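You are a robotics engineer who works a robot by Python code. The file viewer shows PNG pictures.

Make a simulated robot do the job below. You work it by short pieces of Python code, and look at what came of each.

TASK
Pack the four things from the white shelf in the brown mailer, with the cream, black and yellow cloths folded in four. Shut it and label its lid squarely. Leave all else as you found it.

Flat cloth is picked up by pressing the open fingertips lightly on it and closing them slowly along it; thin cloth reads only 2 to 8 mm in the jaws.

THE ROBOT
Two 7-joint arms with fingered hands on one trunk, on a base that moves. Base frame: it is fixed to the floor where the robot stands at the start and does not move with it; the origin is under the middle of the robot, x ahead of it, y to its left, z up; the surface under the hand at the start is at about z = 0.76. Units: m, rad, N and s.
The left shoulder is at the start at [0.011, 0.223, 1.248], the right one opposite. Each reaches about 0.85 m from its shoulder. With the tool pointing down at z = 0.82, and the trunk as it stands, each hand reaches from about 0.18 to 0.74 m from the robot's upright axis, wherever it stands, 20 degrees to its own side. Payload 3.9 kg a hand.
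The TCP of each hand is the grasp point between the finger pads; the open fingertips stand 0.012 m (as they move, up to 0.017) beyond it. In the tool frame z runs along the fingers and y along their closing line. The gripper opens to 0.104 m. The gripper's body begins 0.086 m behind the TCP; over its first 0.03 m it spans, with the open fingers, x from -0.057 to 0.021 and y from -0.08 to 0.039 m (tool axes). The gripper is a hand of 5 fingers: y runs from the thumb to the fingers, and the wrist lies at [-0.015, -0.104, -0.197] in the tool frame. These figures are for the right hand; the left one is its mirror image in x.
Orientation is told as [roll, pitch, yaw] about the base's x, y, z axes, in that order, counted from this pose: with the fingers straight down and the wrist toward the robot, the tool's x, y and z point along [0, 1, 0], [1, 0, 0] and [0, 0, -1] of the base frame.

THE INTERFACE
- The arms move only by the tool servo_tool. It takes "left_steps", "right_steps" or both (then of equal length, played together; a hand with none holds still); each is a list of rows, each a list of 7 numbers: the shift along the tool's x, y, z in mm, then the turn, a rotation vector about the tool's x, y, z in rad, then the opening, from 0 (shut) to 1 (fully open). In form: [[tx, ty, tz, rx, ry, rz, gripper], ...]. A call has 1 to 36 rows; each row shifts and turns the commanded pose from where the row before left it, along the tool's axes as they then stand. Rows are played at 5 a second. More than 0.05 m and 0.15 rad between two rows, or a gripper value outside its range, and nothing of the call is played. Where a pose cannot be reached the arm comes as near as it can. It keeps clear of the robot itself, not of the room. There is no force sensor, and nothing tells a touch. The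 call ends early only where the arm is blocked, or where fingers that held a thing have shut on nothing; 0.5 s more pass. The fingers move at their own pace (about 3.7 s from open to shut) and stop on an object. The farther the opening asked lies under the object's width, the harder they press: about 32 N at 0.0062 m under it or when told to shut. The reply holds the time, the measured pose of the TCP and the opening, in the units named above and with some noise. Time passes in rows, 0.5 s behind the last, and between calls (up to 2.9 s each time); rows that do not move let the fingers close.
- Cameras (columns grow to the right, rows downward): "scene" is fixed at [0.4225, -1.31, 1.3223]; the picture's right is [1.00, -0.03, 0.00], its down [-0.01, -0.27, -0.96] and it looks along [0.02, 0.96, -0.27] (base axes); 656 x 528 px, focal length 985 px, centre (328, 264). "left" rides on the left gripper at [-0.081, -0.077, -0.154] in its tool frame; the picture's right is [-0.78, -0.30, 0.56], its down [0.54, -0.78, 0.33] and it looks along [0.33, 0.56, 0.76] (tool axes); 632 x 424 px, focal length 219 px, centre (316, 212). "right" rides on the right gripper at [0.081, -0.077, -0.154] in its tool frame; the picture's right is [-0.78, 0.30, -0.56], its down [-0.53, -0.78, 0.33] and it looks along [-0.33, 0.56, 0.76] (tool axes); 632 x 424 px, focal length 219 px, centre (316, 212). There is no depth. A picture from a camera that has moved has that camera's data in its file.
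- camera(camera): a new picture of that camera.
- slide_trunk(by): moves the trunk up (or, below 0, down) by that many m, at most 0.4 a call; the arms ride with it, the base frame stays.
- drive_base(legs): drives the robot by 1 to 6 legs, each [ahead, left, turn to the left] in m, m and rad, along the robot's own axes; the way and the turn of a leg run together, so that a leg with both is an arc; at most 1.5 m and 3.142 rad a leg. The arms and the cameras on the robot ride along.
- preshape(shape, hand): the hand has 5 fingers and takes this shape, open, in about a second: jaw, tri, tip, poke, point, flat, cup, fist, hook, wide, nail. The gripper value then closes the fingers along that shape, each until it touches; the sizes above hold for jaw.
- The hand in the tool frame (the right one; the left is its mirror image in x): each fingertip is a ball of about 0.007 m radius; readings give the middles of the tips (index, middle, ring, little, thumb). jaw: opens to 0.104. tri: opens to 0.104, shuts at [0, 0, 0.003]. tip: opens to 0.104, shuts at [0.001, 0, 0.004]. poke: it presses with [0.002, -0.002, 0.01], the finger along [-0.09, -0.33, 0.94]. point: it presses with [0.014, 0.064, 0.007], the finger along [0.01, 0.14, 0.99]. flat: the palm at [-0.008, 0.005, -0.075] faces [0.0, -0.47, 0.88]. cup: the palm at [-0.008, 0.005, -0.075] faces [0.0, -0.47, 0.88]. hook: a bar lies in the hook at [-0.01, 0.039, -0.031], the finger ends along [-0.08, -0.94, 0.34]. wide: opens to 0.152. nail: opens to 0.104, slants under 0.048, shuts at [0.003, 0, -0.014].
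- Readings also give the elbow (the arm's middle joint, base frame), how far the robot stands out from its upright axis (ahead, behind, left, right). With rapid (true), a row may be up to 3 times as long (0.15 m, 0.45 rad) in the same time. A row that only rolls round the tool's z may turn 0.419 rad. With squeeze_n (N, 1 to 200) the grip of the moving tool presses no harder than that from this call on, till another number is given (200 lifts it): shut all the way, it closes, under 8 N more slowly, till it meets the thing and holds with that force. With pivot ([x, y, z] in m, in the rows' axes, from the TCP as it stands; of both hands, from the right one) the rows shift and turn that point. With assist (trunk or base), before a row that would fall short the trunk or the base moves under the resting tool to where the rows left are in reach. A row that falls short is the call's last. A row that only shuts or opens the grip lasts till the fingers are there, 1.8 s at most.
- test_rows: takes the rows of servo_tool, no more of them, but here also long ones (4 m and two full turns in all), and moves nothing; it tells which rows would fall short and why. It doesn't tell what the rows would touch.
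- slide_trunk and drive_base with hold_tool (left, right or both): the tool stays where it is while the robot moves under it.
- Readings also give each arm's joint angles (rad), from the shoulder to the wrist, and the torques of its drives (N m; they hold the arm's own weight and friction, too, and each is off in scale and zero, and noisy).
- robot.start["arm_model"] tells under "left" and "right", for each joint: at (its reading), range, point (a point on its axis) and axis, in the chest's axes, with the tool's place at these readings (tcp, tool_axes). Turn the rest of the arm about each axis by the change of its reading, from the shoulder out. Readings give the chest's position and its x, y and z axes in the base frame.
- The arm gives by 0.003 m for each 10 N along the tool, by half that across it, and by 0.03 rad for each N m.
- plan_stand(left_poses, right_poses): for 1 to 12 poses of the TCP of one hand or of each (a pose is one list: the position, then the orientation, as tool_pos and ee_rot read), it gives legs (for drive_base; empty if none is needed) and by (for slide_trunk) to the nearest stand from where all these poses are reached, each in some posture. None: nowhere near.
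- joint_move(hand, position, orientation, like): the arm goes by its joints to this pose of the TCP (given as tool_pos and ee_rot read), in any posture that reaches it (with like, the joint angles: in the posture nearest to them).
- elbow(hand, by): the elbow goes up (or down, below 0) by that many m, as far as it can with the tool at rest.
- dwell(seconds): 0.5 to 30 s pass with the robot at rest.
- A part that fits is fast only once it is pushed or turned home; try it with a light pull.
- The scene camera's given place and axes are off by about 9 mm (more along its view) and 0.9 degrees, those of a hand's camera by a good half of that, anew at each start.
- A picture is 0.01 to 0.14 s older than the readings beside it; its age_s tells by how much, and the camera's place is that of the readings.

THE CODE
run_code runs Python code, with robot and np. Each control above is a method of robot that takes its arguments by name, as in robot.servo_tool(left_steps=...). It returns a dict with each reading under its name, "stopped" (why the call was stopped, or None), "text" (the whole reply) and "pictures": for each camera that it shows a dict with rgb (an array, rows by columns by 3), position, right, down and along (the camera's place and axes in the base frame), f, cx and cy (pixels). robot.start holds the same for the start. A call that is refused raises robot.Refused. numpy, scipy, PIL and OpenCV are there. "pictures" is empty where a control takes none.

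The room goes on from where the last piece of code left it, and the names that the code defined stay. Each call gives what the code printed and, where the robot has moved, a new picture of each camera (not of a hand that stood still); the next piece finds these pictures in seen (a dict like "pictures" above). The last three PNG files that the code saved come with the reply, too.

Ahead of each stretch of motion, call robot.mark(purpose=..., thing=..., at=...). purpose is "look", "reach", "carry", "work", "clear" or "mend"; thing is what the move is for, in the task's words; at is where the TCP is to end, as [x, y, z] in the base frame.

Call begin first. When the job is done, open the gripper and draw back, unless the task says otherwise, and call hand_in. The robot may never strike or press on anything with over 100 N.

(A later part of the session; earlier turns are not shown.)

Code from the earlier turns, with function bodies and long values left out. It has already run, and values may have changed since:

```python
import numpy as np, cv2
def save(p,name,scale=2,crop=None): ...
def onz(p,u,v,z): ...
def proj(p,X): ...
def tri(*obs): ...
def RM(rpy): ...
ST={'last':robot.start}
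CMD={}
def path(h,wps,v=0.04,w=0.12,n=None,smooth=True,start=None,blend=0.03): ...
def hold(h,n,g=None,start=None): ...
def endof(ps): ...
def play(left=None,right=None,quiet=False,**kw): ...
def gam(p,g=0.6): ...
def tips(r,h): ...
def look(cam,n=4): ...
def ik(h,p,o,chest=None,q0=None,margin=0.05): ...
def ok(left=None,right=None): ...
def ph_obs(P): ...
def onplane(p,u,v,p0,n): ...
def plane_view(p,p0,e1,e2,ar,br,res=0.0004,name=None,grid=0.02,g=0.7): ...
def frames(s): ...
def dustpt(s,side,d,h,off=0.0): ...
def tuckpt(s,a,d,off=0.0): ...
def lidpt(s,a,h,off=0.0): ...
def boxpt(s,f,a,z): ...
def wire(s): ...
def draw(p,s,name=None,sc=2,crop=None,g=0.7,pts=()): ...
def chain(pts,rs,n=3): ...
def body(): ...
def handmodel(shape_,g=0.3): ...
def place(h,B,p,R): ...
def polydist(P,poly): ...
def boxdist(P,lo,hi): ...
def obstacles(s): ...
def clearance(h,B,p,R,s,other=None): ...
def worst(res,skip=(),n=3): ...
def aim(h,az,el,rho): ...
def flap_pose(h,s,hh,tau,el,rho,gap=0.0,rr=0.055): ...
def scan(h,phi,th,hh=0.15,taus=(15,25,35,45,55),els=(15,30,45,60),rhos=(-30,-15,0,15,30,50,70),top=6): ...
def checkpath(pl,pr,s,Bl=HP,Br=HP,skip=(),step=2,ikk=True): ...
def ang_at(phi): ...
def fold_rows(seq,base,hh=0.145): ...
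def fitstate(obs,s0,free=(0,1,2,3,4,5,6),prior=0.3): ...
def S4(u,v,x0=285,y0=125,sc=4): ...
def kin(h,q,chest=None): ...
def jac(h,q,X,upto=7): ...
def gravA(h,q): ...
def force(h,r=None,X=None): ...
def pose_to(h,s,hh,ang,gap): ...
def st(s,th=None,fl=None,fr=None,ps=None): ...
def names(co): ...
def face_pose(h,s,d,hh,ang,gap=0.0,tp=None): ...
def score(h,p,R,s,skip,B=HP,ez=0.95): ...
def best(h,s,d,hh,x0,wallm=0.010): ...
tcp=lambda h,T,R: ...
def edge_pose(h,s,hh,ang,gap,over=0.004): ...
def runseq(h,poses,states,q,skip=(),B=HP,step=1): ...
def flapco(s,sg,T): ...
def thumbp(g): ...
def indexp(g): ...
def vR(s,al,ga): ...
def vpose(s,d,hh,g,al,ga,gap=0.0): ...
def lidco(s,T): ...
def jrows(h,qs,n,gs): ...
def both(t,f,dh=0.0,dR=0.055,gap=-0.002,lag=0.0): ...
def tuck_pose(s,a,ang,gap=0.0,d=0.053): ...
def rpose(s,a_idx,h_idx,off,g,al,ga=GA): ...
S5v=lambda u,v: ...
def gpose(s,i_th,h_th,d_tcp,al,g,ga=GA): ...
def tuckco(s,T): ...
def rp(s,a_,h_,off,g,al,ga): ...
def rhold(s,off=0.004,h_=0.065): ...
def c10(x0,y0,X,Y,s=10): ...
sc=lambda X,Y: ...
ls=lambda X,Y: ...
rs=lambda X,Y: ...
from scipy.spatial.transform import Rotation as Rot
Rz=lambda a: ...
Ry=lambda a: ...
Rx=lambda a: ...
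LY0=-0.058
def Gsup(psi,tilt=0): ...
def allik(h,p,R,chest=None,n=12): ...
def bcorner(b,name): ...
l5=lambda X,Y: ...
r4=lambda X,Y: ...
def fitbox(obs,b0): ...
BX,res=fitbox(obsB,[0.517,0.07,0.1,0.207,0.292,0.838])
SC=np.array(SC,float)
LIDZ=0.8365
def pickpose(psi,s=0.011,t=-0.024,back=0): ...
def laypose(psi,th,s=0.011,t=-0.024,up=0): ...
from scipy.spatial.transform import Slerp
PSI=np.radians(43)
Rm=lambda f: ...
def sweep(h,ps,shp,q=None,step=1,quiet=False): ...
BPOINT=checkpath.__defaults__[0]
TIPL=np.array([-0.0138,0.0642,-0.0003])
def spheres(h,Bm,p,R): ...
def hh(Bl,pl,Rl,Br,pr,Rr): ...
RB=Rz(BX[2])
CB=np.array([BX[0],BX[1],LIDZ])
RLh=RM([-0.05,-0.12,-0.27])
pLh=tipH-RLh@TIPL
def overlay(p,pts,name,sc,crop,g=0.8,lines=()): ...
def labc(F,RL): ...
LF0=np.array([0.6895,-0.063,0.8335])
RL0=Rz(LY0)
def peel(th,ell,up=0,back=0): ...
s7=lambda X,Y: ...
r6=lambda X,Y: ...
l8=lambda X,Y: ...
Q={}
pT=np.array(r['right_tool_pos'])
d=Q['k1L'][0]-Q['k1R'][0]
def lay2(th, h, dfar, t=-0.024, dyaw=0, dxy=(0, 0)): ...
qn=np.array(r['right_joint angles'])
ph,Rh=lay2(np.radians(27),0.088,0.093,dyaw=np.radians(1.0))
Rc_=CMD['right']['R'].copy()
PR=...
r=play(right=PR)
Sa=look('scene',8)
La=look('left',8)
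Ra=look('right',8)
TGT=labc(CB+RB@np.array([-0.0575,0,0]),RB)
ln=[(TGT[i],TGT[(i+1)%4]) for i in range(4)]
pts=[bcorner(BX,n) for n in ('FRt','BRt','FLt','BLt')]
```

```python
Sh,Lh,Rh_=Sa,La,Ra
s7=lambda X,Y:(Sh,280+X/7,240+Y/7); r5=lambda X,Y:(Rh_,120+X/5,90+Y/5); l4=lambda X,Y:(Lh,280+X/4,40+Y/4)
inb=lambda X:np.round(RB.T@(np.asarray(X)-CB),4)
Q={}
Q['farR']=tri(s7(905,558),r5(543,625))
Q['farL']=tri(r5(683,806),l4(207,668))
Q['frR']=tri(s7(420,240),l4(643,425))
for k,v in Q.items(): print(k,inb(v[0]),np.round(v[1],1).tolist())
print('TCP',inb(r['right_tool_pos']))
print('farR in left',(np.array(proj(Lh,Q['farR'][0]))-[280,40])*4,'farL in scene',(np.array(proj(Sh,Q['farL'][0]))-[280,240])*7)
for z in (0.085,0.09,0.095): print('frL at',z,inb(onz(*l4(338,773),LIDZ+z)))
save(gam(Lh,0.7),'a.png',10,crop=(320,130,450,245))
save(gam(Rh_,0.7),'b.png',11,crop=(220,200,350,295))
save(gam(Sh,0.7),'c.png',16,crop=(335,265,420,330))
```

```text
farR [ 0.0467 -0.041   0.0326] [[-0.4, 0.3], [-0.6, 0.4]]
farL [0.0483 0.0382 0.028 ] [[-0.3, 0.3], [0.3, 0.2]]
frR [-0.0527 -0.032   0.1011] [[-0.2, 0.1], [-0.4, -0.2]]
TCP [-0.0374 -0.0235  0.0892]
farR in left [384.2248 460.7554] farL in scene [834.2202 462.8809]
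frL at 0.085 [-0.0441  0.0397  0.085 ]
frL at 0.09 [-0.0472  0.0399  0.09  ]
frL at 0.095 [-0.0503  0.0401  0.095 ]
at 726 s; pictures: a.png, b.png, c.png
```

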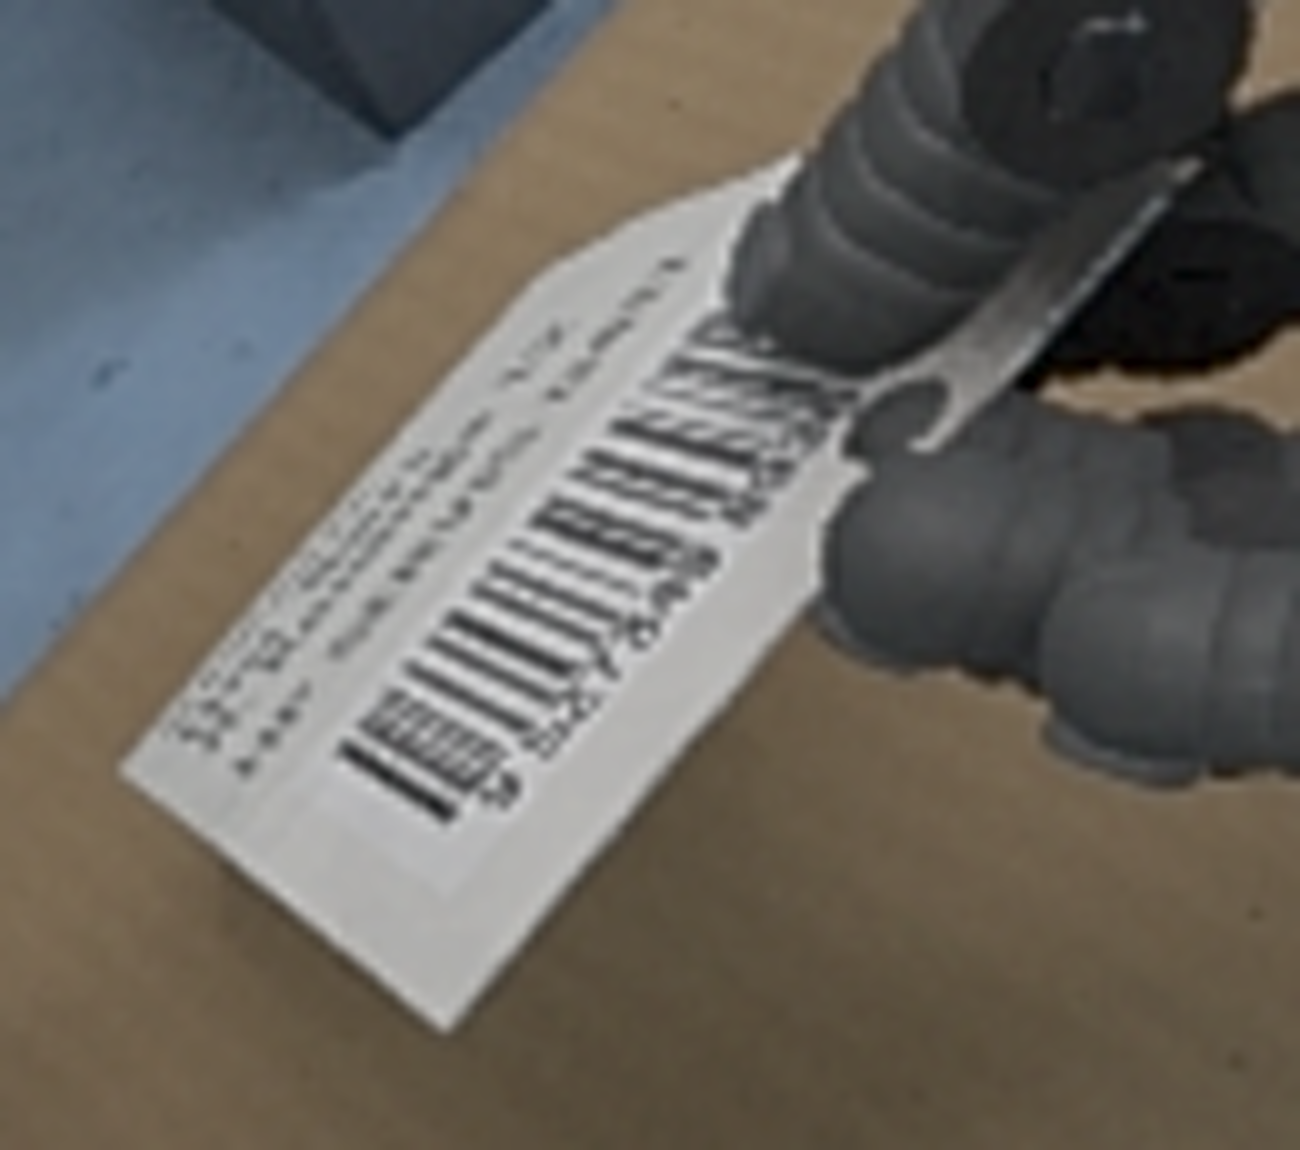

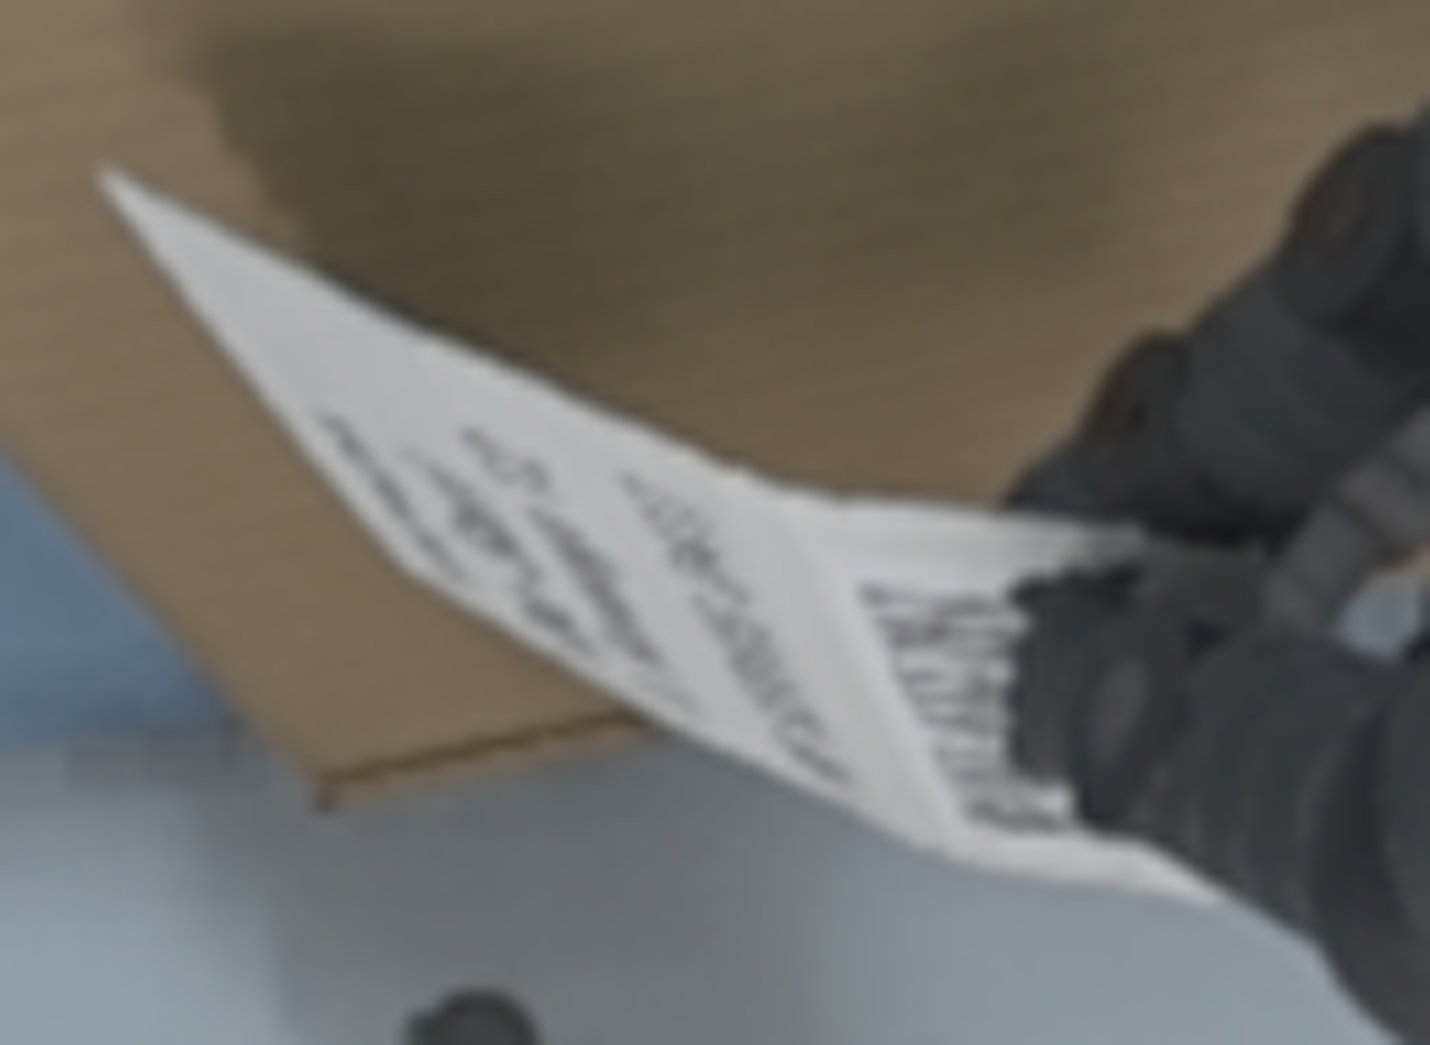

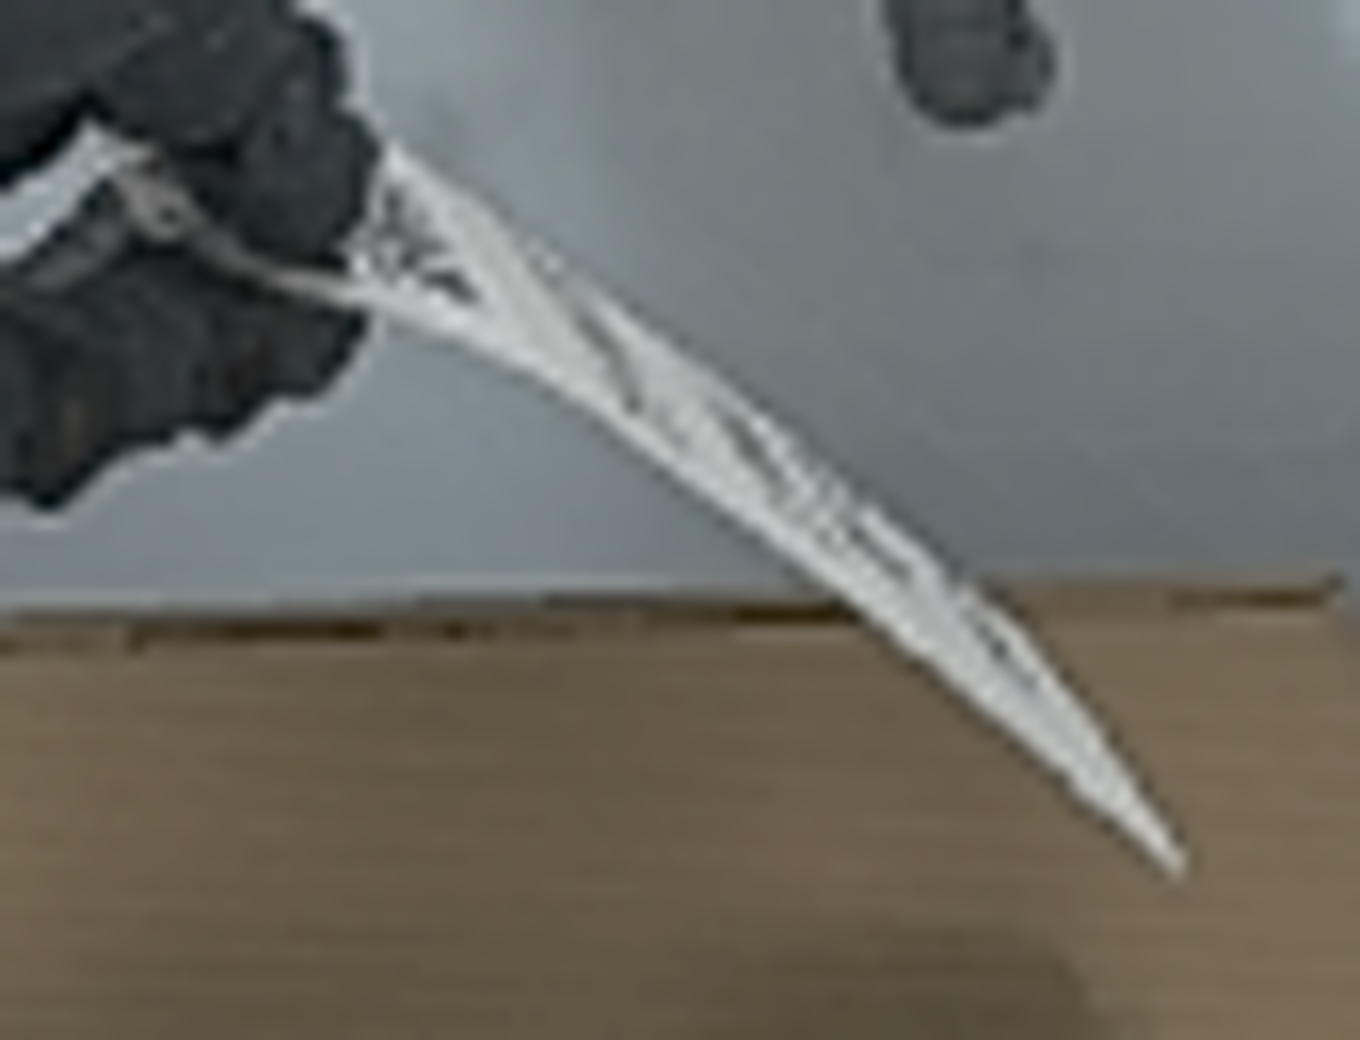

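```python
def lay3(th,x,y,h,yaw=1.5,roll=2.0):
    return CB+RB@np.array([x,y,h]), RB@Rx(np.radians(roll))@Rz(np.radians(yaw))@Ry(np.radians(th))@Gsup(PSI)
print(inb(CMD['right']['p']))
wp=[lay3(27,-0.0265,-0.0245,0.068)+(0.0,),lay3(27,-0.0265,-0.0245,0.058)+(0.0,),lay3(31,-0.032,-0.0245,0.048)+(0.0,),lay3(35,-0.0355,-0.0245,0.039)+(0.0,)]
PR=path('right',wp,v=0.008,w=0.06,blend=0.004)
print(len(PR)); sweep('right',PR,'jaw',step=2)
assert ok(right=PR)
robot.mark(purpose="carry",thing="label",at=list(map(float,PR[-1][0])))
r=play(right=PR)
print(inb(r['right_tool_pos']),force('right')[0])
Sa=look('scene',8);La=look('left',8);Ra=look('right',8)
overlay(La,pts,'a.png',5,(280,90,560,310),lines=ln)
overlay(Ra,pts,'b.png',6,(170,130,420,330),lines=ln)
overlay(Sa,pts,'c.png',8,(280,260,470,390),lines=ln)
```

```text
[-0.0355 -0.024   0.088 ]
9
0 [0.484 0.043 0.922] [ 1.22 -0.05 -1.68  1.42  1.03 -0.81 -2.25] 0.0 [ 0.375 -0.389  1.132] fingers-lid 49 tip-lid 58 fingers-tuck 58
2 [0.489 0.043 0.91 ] [ 1.2  -0.05 -1.69  1.38  1.03 -0.76 -2.29] 0.0 [ 0.372 -0.39   1.125] fingers-lid 36 tip-lid 46 fingers-tuck 49
4 [0.492 0.043 0.896] [ 1.17 -0.05 -1.7   1.35  1.03 -0.73 -2.32] 0.0 [ 0.369 -0.389  1.117] fingers-lid 22 tip-lid 32 palm-lid 36
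6 [0.486 0.043 0.884] [ 1.16 -0.06 -1.69  1.3   1.14 -0.74 -2.39] 0.0 [ 0.367 -0.386  1.113] fingers-lid 13 tip-lid 21 fingers-tuck 27
8 [0.483 0.042 0.876] [ 1.14 -0.07 -1.67  1.26  1.24 -0.76 -2.46] 0.0 [ 0.365 -0.383  1.109] fingers-lid 7 tip-lid 13 fingers-tuck 21
t=728.2 stopped=None base=[0.0585, -0.2072, 0.013]
 right [0.481, 0.0415, 0.8761] [-0.81, 0.956, -3.063] w=0.0000 err(mm)=[-1.7 -0.7  0.6] elbow=[0.359, -0.387, 1.099]
[-0.0373 -0.025   0.0396] [-0.4 -1.9  3.6]
at 728 s; pictures: scene, right, a.png, b.png, c.png
```

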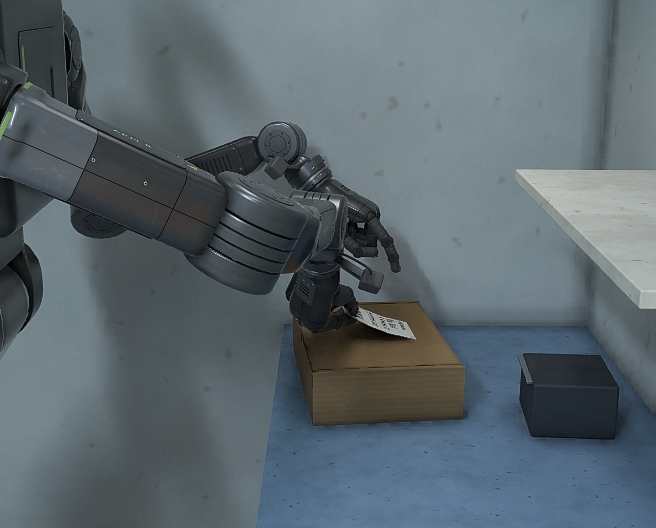

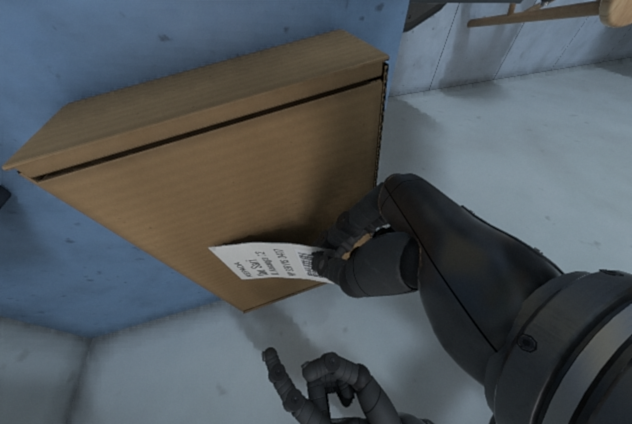

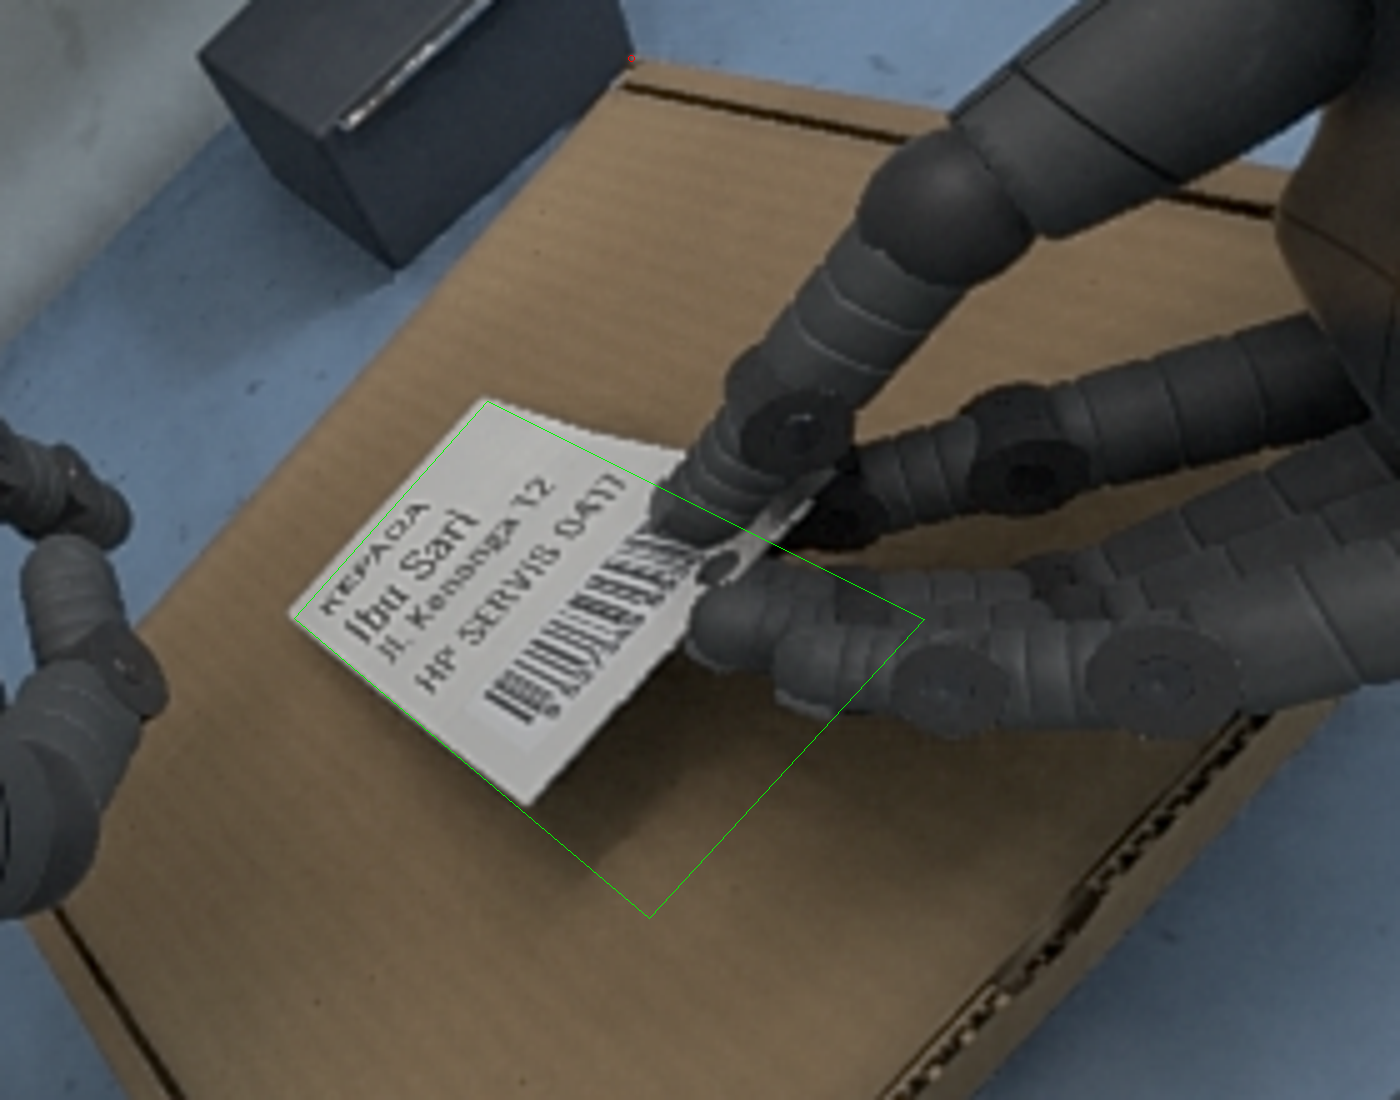

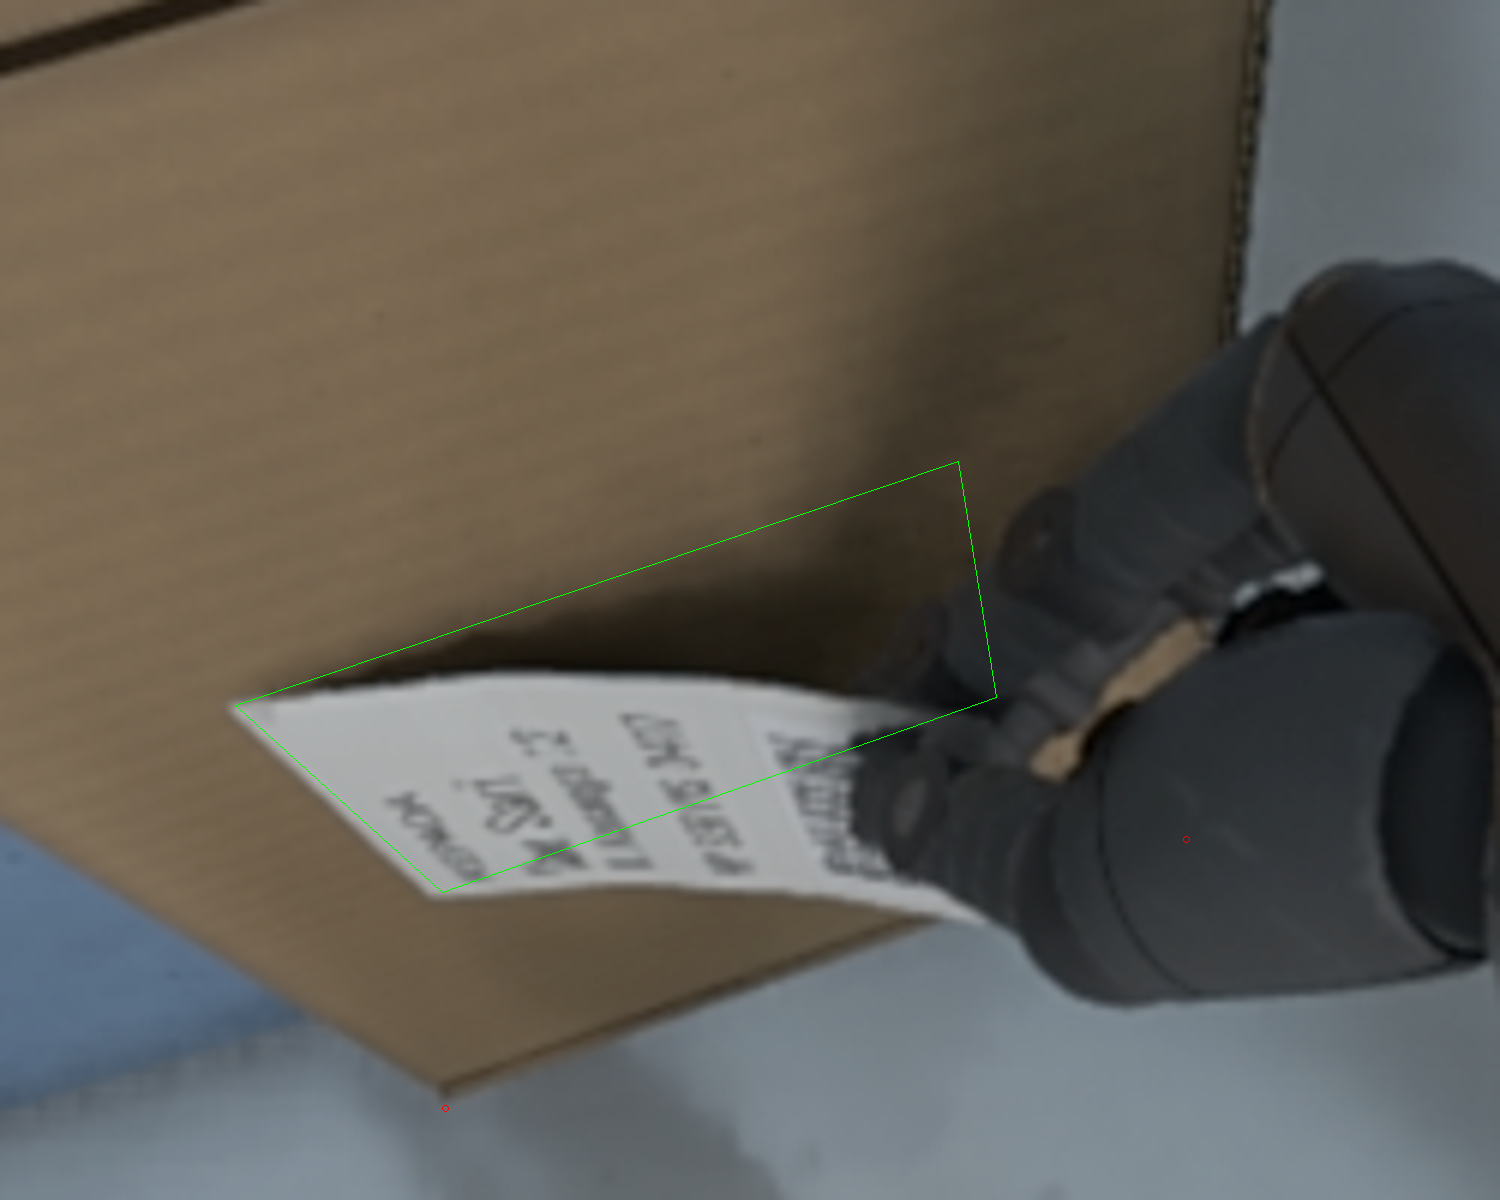

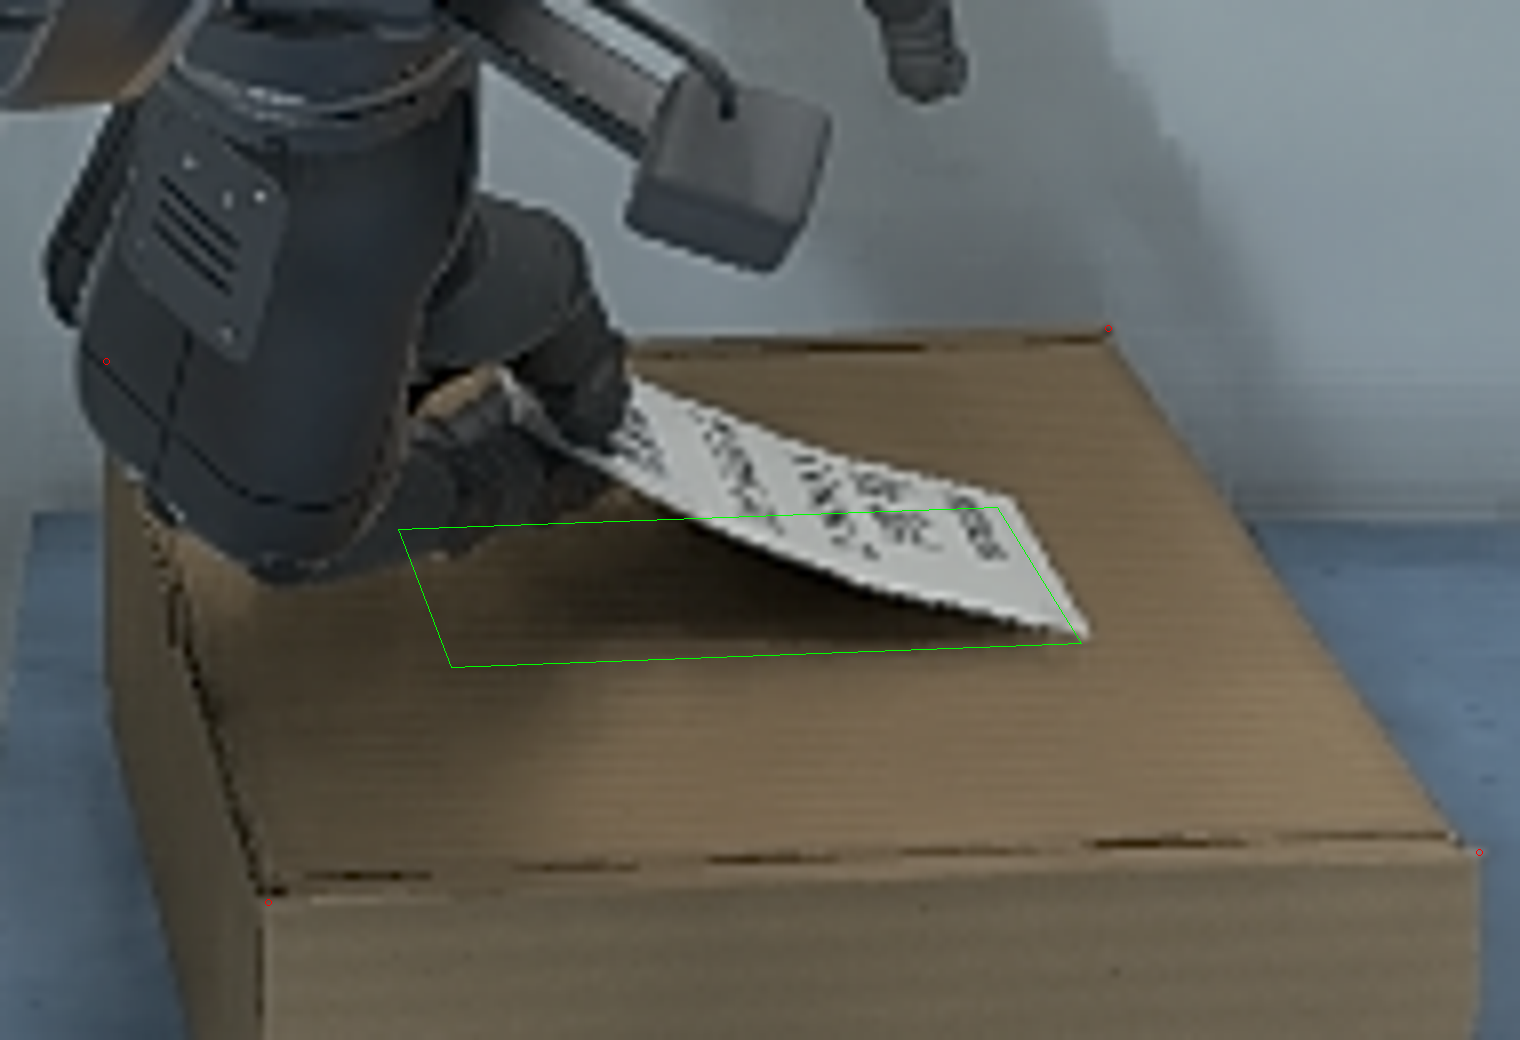

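```python
RLp=RM([-0.05,-0.04,-0.27])
def ltip(x,y,h,R=None):
    R=RLp if R is None else R
    return (CB+RB@np.array([x,y,0.0075+h])-R@TIPL,R,1.0)
PL=path('left',[ltip(0.046,0.004,0.02),ltip(0.046,0.0,0.006)],v=0.02,w=0.06)
PL=PL+path('left',[ltip(0.046,0.0,-0.0005)],n=3,start=endof(PL))
print(len(PL)); sweep('left',PL,'point',step=2)
print([hh(BPOINT,x[0],x[1],handmodel('jaw',0.15),CMD['right']['p'],CMD['right']['R']) for x in PL[::2]])
assert ok(left=PL)
f0=force('left')[0]
robot.mark(purpose="work",thing="label",at=list(map(float,PL[-1][0])))
r=play(left=PL)
print(inb(tips(r,'left')[0]),f0,force('left')[0],r['left_fingertips'][0])
Sa=look('scene',8);La=look('left',8);Ra=look('right',8)
overlay(La,pts,'a.png',4,(200,40,560,330),lines=ln)
overlay(Ra,pts,'b.png',6,(170,130,420,330),lines=ln)
overlay(Sa,pts,'c.png',8,(280,260,470,390),lines=ln)
```

```text
9
0 [0.498 0.149 0.906] [ 0.05  0.7   0.1   1.89  0.89 -1.18 -0.13] 0.0 [0.096 0.231 0.999] tip-lid 66 wrist-wall 81 index-lid 88
2 [0.501 0.127 0.881] [ 0.07  0.66  0.02  1.87  0.81 -1.18 -0.1 ] 0.0 [0.103 0.217 0.989] tip-lid 39 index-lid 60 thumb-lid 63
4 [0.503 0.108 0.854] [ 0.09  0.61 -0.04  1.83  0.74 -1.17 -0.08] 0.0 [0.109 0.203 0.979] tip-lid 10 index-lid 32 thumb-lid 36
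6 [0.503 0.105 0.844] [ 0.08  0.59 -0.05  1.81  0.72 -1.14 -0.09] 0.0 [0.107 0.2   0.977] tip-lid 1 index-lid 22 thumb-lid 26
8 [0.503 0.105 0.84 ] [ 0.08  0.59 -0.05  1.81  0.72 -1.13 -0.1 ] 0.0 [0.106 0.198 0.976] tip-lid -4 index-lid 18 thumb-lid 22
[(83, 'thumb', 'thumbtip'), (55, 'thumb', 'thumbtip'), (31, 'thumb', 'thumbtip'), (29, 'thumb', 'thumbtip'), (29, 'thumb', 'thumbtip')]
t=731.1 stopped=None base=[0.0585, -0.2072, 0.013]
 left [0.5032, 0.106, 0.841] [-0.054, -0.047, -0.271] w=0.0000 err(mm)=[0.1 0.7 1.1] elbow=[0.104, 0.199, 0.978]
[0.0449 0.0012 0.0087] [ 2.9 -0.7 -2. ] [ 2.6 -0.3 -3.1] [-0.0137, 0.0629, -0.0005]
at 731 s; pictures: scene, left, a.png, b.png, c.png
```

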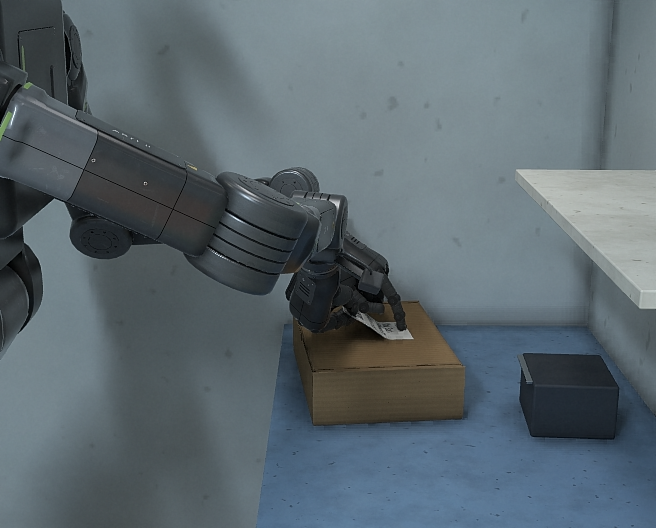

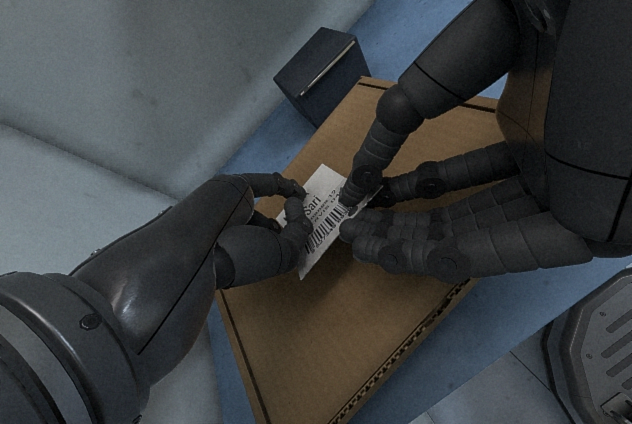

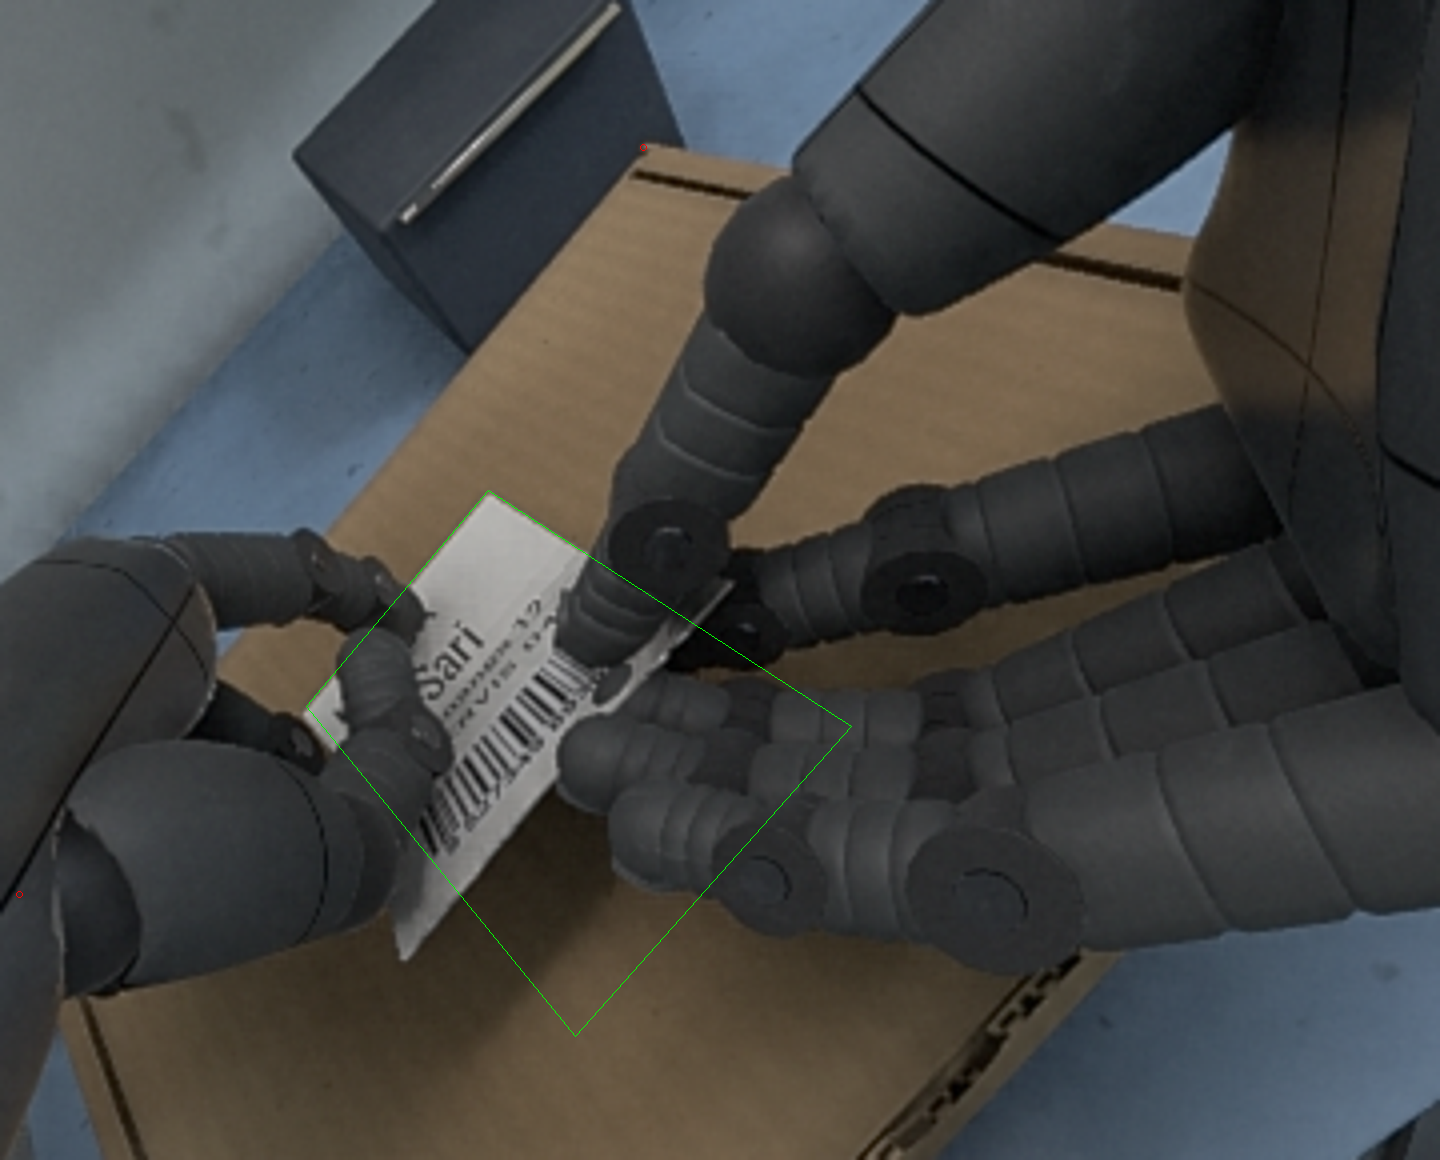

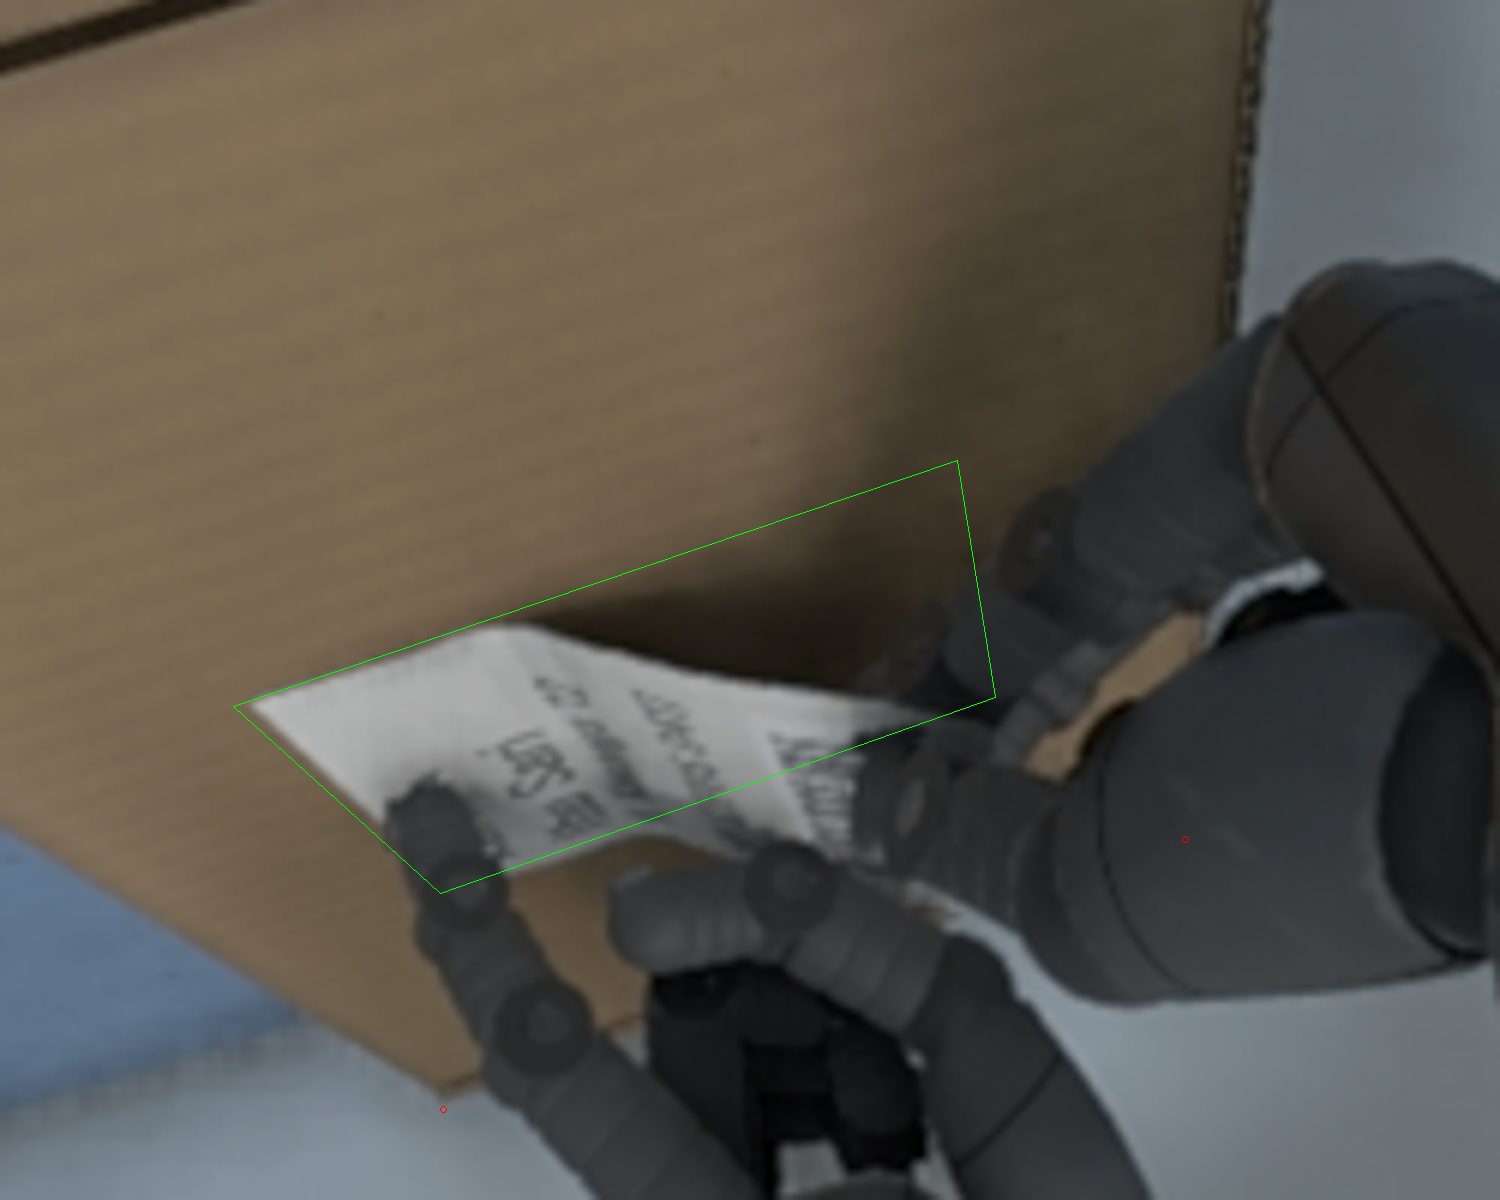

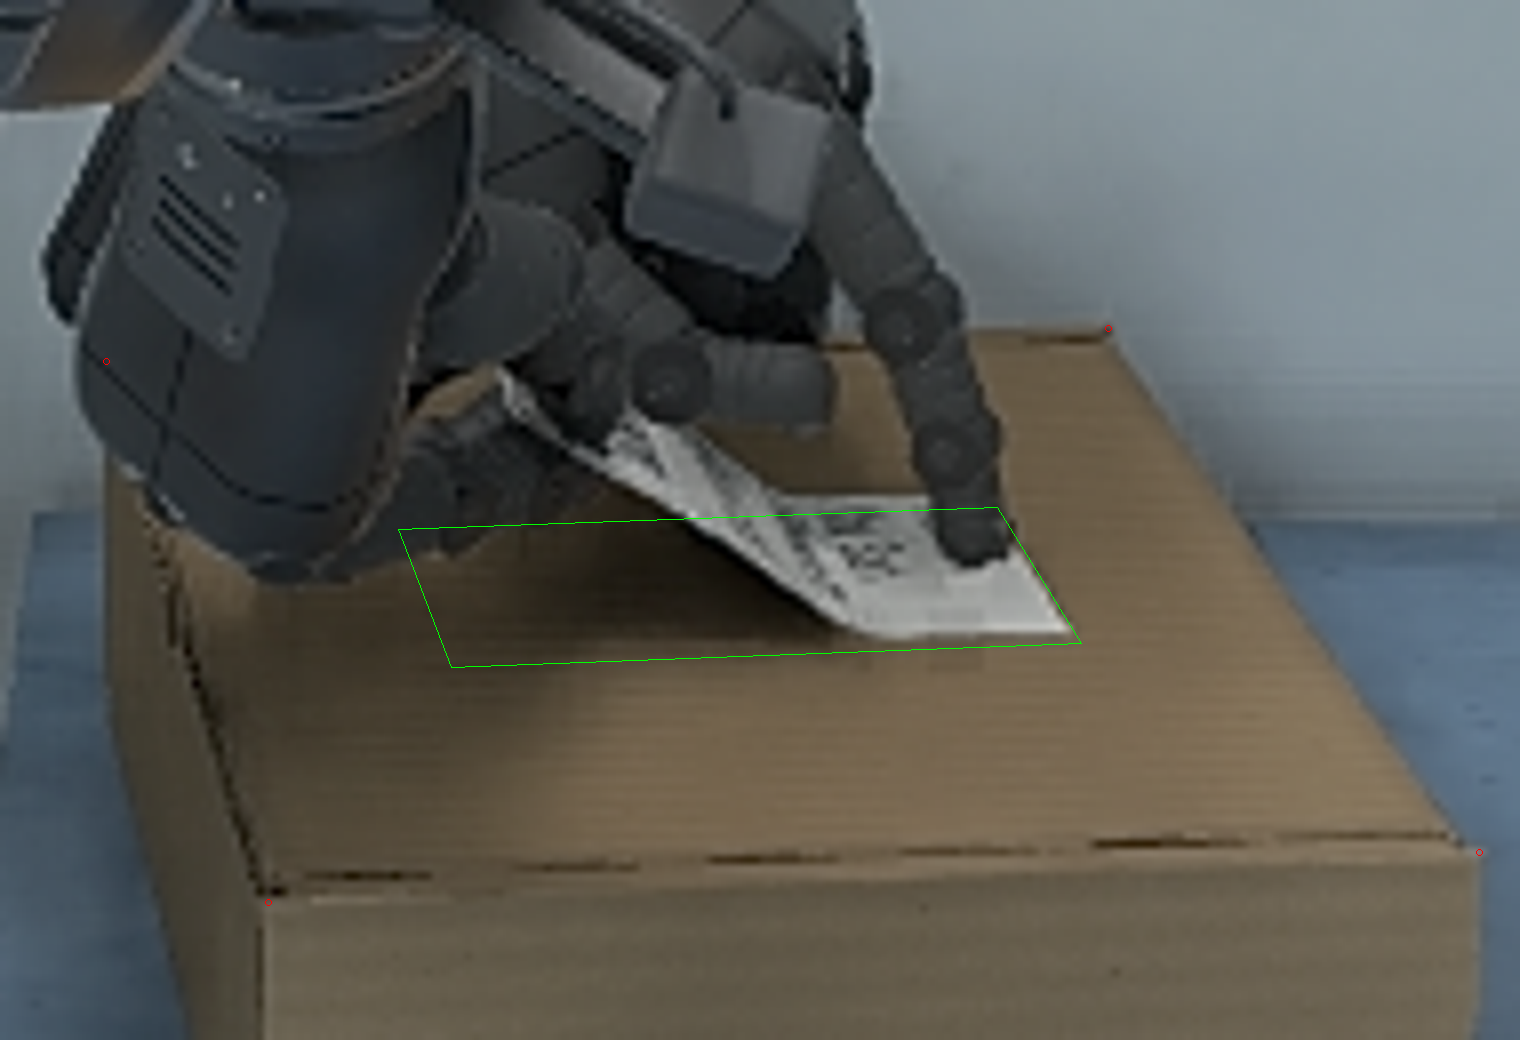

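```python
p0_=CMD['right']['p'].copy(); R0r=CMD['right']['R'].copy()
PR=path('right',[(p0_+[0,0,0.001],R0r,0.17)],n=3)
dirb=RB@np.array([-np.cos(np.radians(18)),-0.15,np.sin(np.radians(18))])
PR=[(x[0],x[1],0.17) for x in PR]
PR+=path('right',[(p0_+0.036*dirb,R0r,0.22)],n=6,start=endof(PR))
PL=path('left',[ltip(0.046,0.0,-0.002)],n=2); PL+=hold('left',len(PR)-2,1.0,start=endof(PL))
sweep('right',PR,'jaw',step=2)
print([hh(BPOINT,PL[-1][0],PL[-1][1],handmodel('jaw',x[2]),x[0],x[1]) for x in PR[::2]])
assert ok(left=PL,right=PR)
robot.mark(purpose="clear",thing="label",at=list(map(float,PR[-1][0])))
r=play(left=PL,right=PR)
print(inb(tips(r,'left')[0]),force('left')[0],r['left_fingertips'][0],r['right_fingertips'])
Sa=look('scene',8);La=look('left',8);Ra=look('right',8)
overlay(La,pts,'a.png',4,(200,40,560,330),lines=ln)
overlay(Ra,pts,'b.png',6,(130,110,380,310),lines=ln)
overlay(Sa,pts,'c.png',8,(280,260,470,390),lines=ln)
```

```text
0 [0.483 0.042 0.876] [ 1.11 -0.07 -1.62  1.26  1.2  -0.79 -2.48] 0.0 [ 0.36  -0.384  1.099] fingers-lid 3 tip-lid 7 fingers-tuck 16
2 [0.483 0.042 0.876] [ 1.11 -0.07 -1.62  1.26  1.2  -0.8  -2.48] 0.0 [ 0.36  -0.384  1.1  ] fingers-lid 3 tip-lid 8 fingers-tuck 17
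4 [0.473 0.04  0.879] [ 1.11 -0.05 -1.62  1.31  1.17 -0.8  -2.43] 0.0 [ 0.361 -0.39   1.1  ] fingers-lid 6 tip-lid 10 fingers-tuck 13
6 [0.459 0.036 0.884] [ 1.11 -0.03 -1.63  1.39  1.12 -0.82 -2.36] 0.0 [ 0.361 -0.397  1.099] fingers-lid 10 fingers-tuck 11 fingers-front 12
8 [0.449 0.033 0.887] [ 1.11 -0.02 -1.64  1.44  1.09 -0.83 -2.31] 0.0 [ 0.362 -0.402  1.099] fingers-lid 14 fingers-tuck 15 fingers-front 15
[(29, 'thumb', 'thumbtip'), (29, 'thumb', 'thumbtip'), (34, 'thumb', 'thumbtip'), (43, 'thumb', 'thumbtip'), (48, 'thumb', 'thumbtip')]
t=734.3 stopped=None base=[0.0585, -0.2072, 0.013]
 left [0.5033, 0.1058, 0.8397] [-0.054, -0.049, -0.271] w=0.0000 err(mm)=[0.2 0.5 1.3] elbow=[0.104, 0.199, 0.978]
 right [0.4476, 0.033, 0.8878] [-0.81, 0.956, -3.063] w=0.0231 err(mm)=[-1.6 -0.3  1.2] elbow=[0.361, -0.404, 1.099]
[0.045  0.001  0.0075] [ 2.9 -0.5 -4.2] [-0.0137, 0.0629, -0.0005] [[0.0065, 0.0194, 0.0035], [-0.0111, 0.0183, 0.0031], [-0.0264, 0.0194, -0.0002], [-0.0432, 0.0213, -0.0111], [-0.0007, -0.0189, 0.0039]]
at 734 s; pictures: scene, right, a.png, b.png, c.png
```

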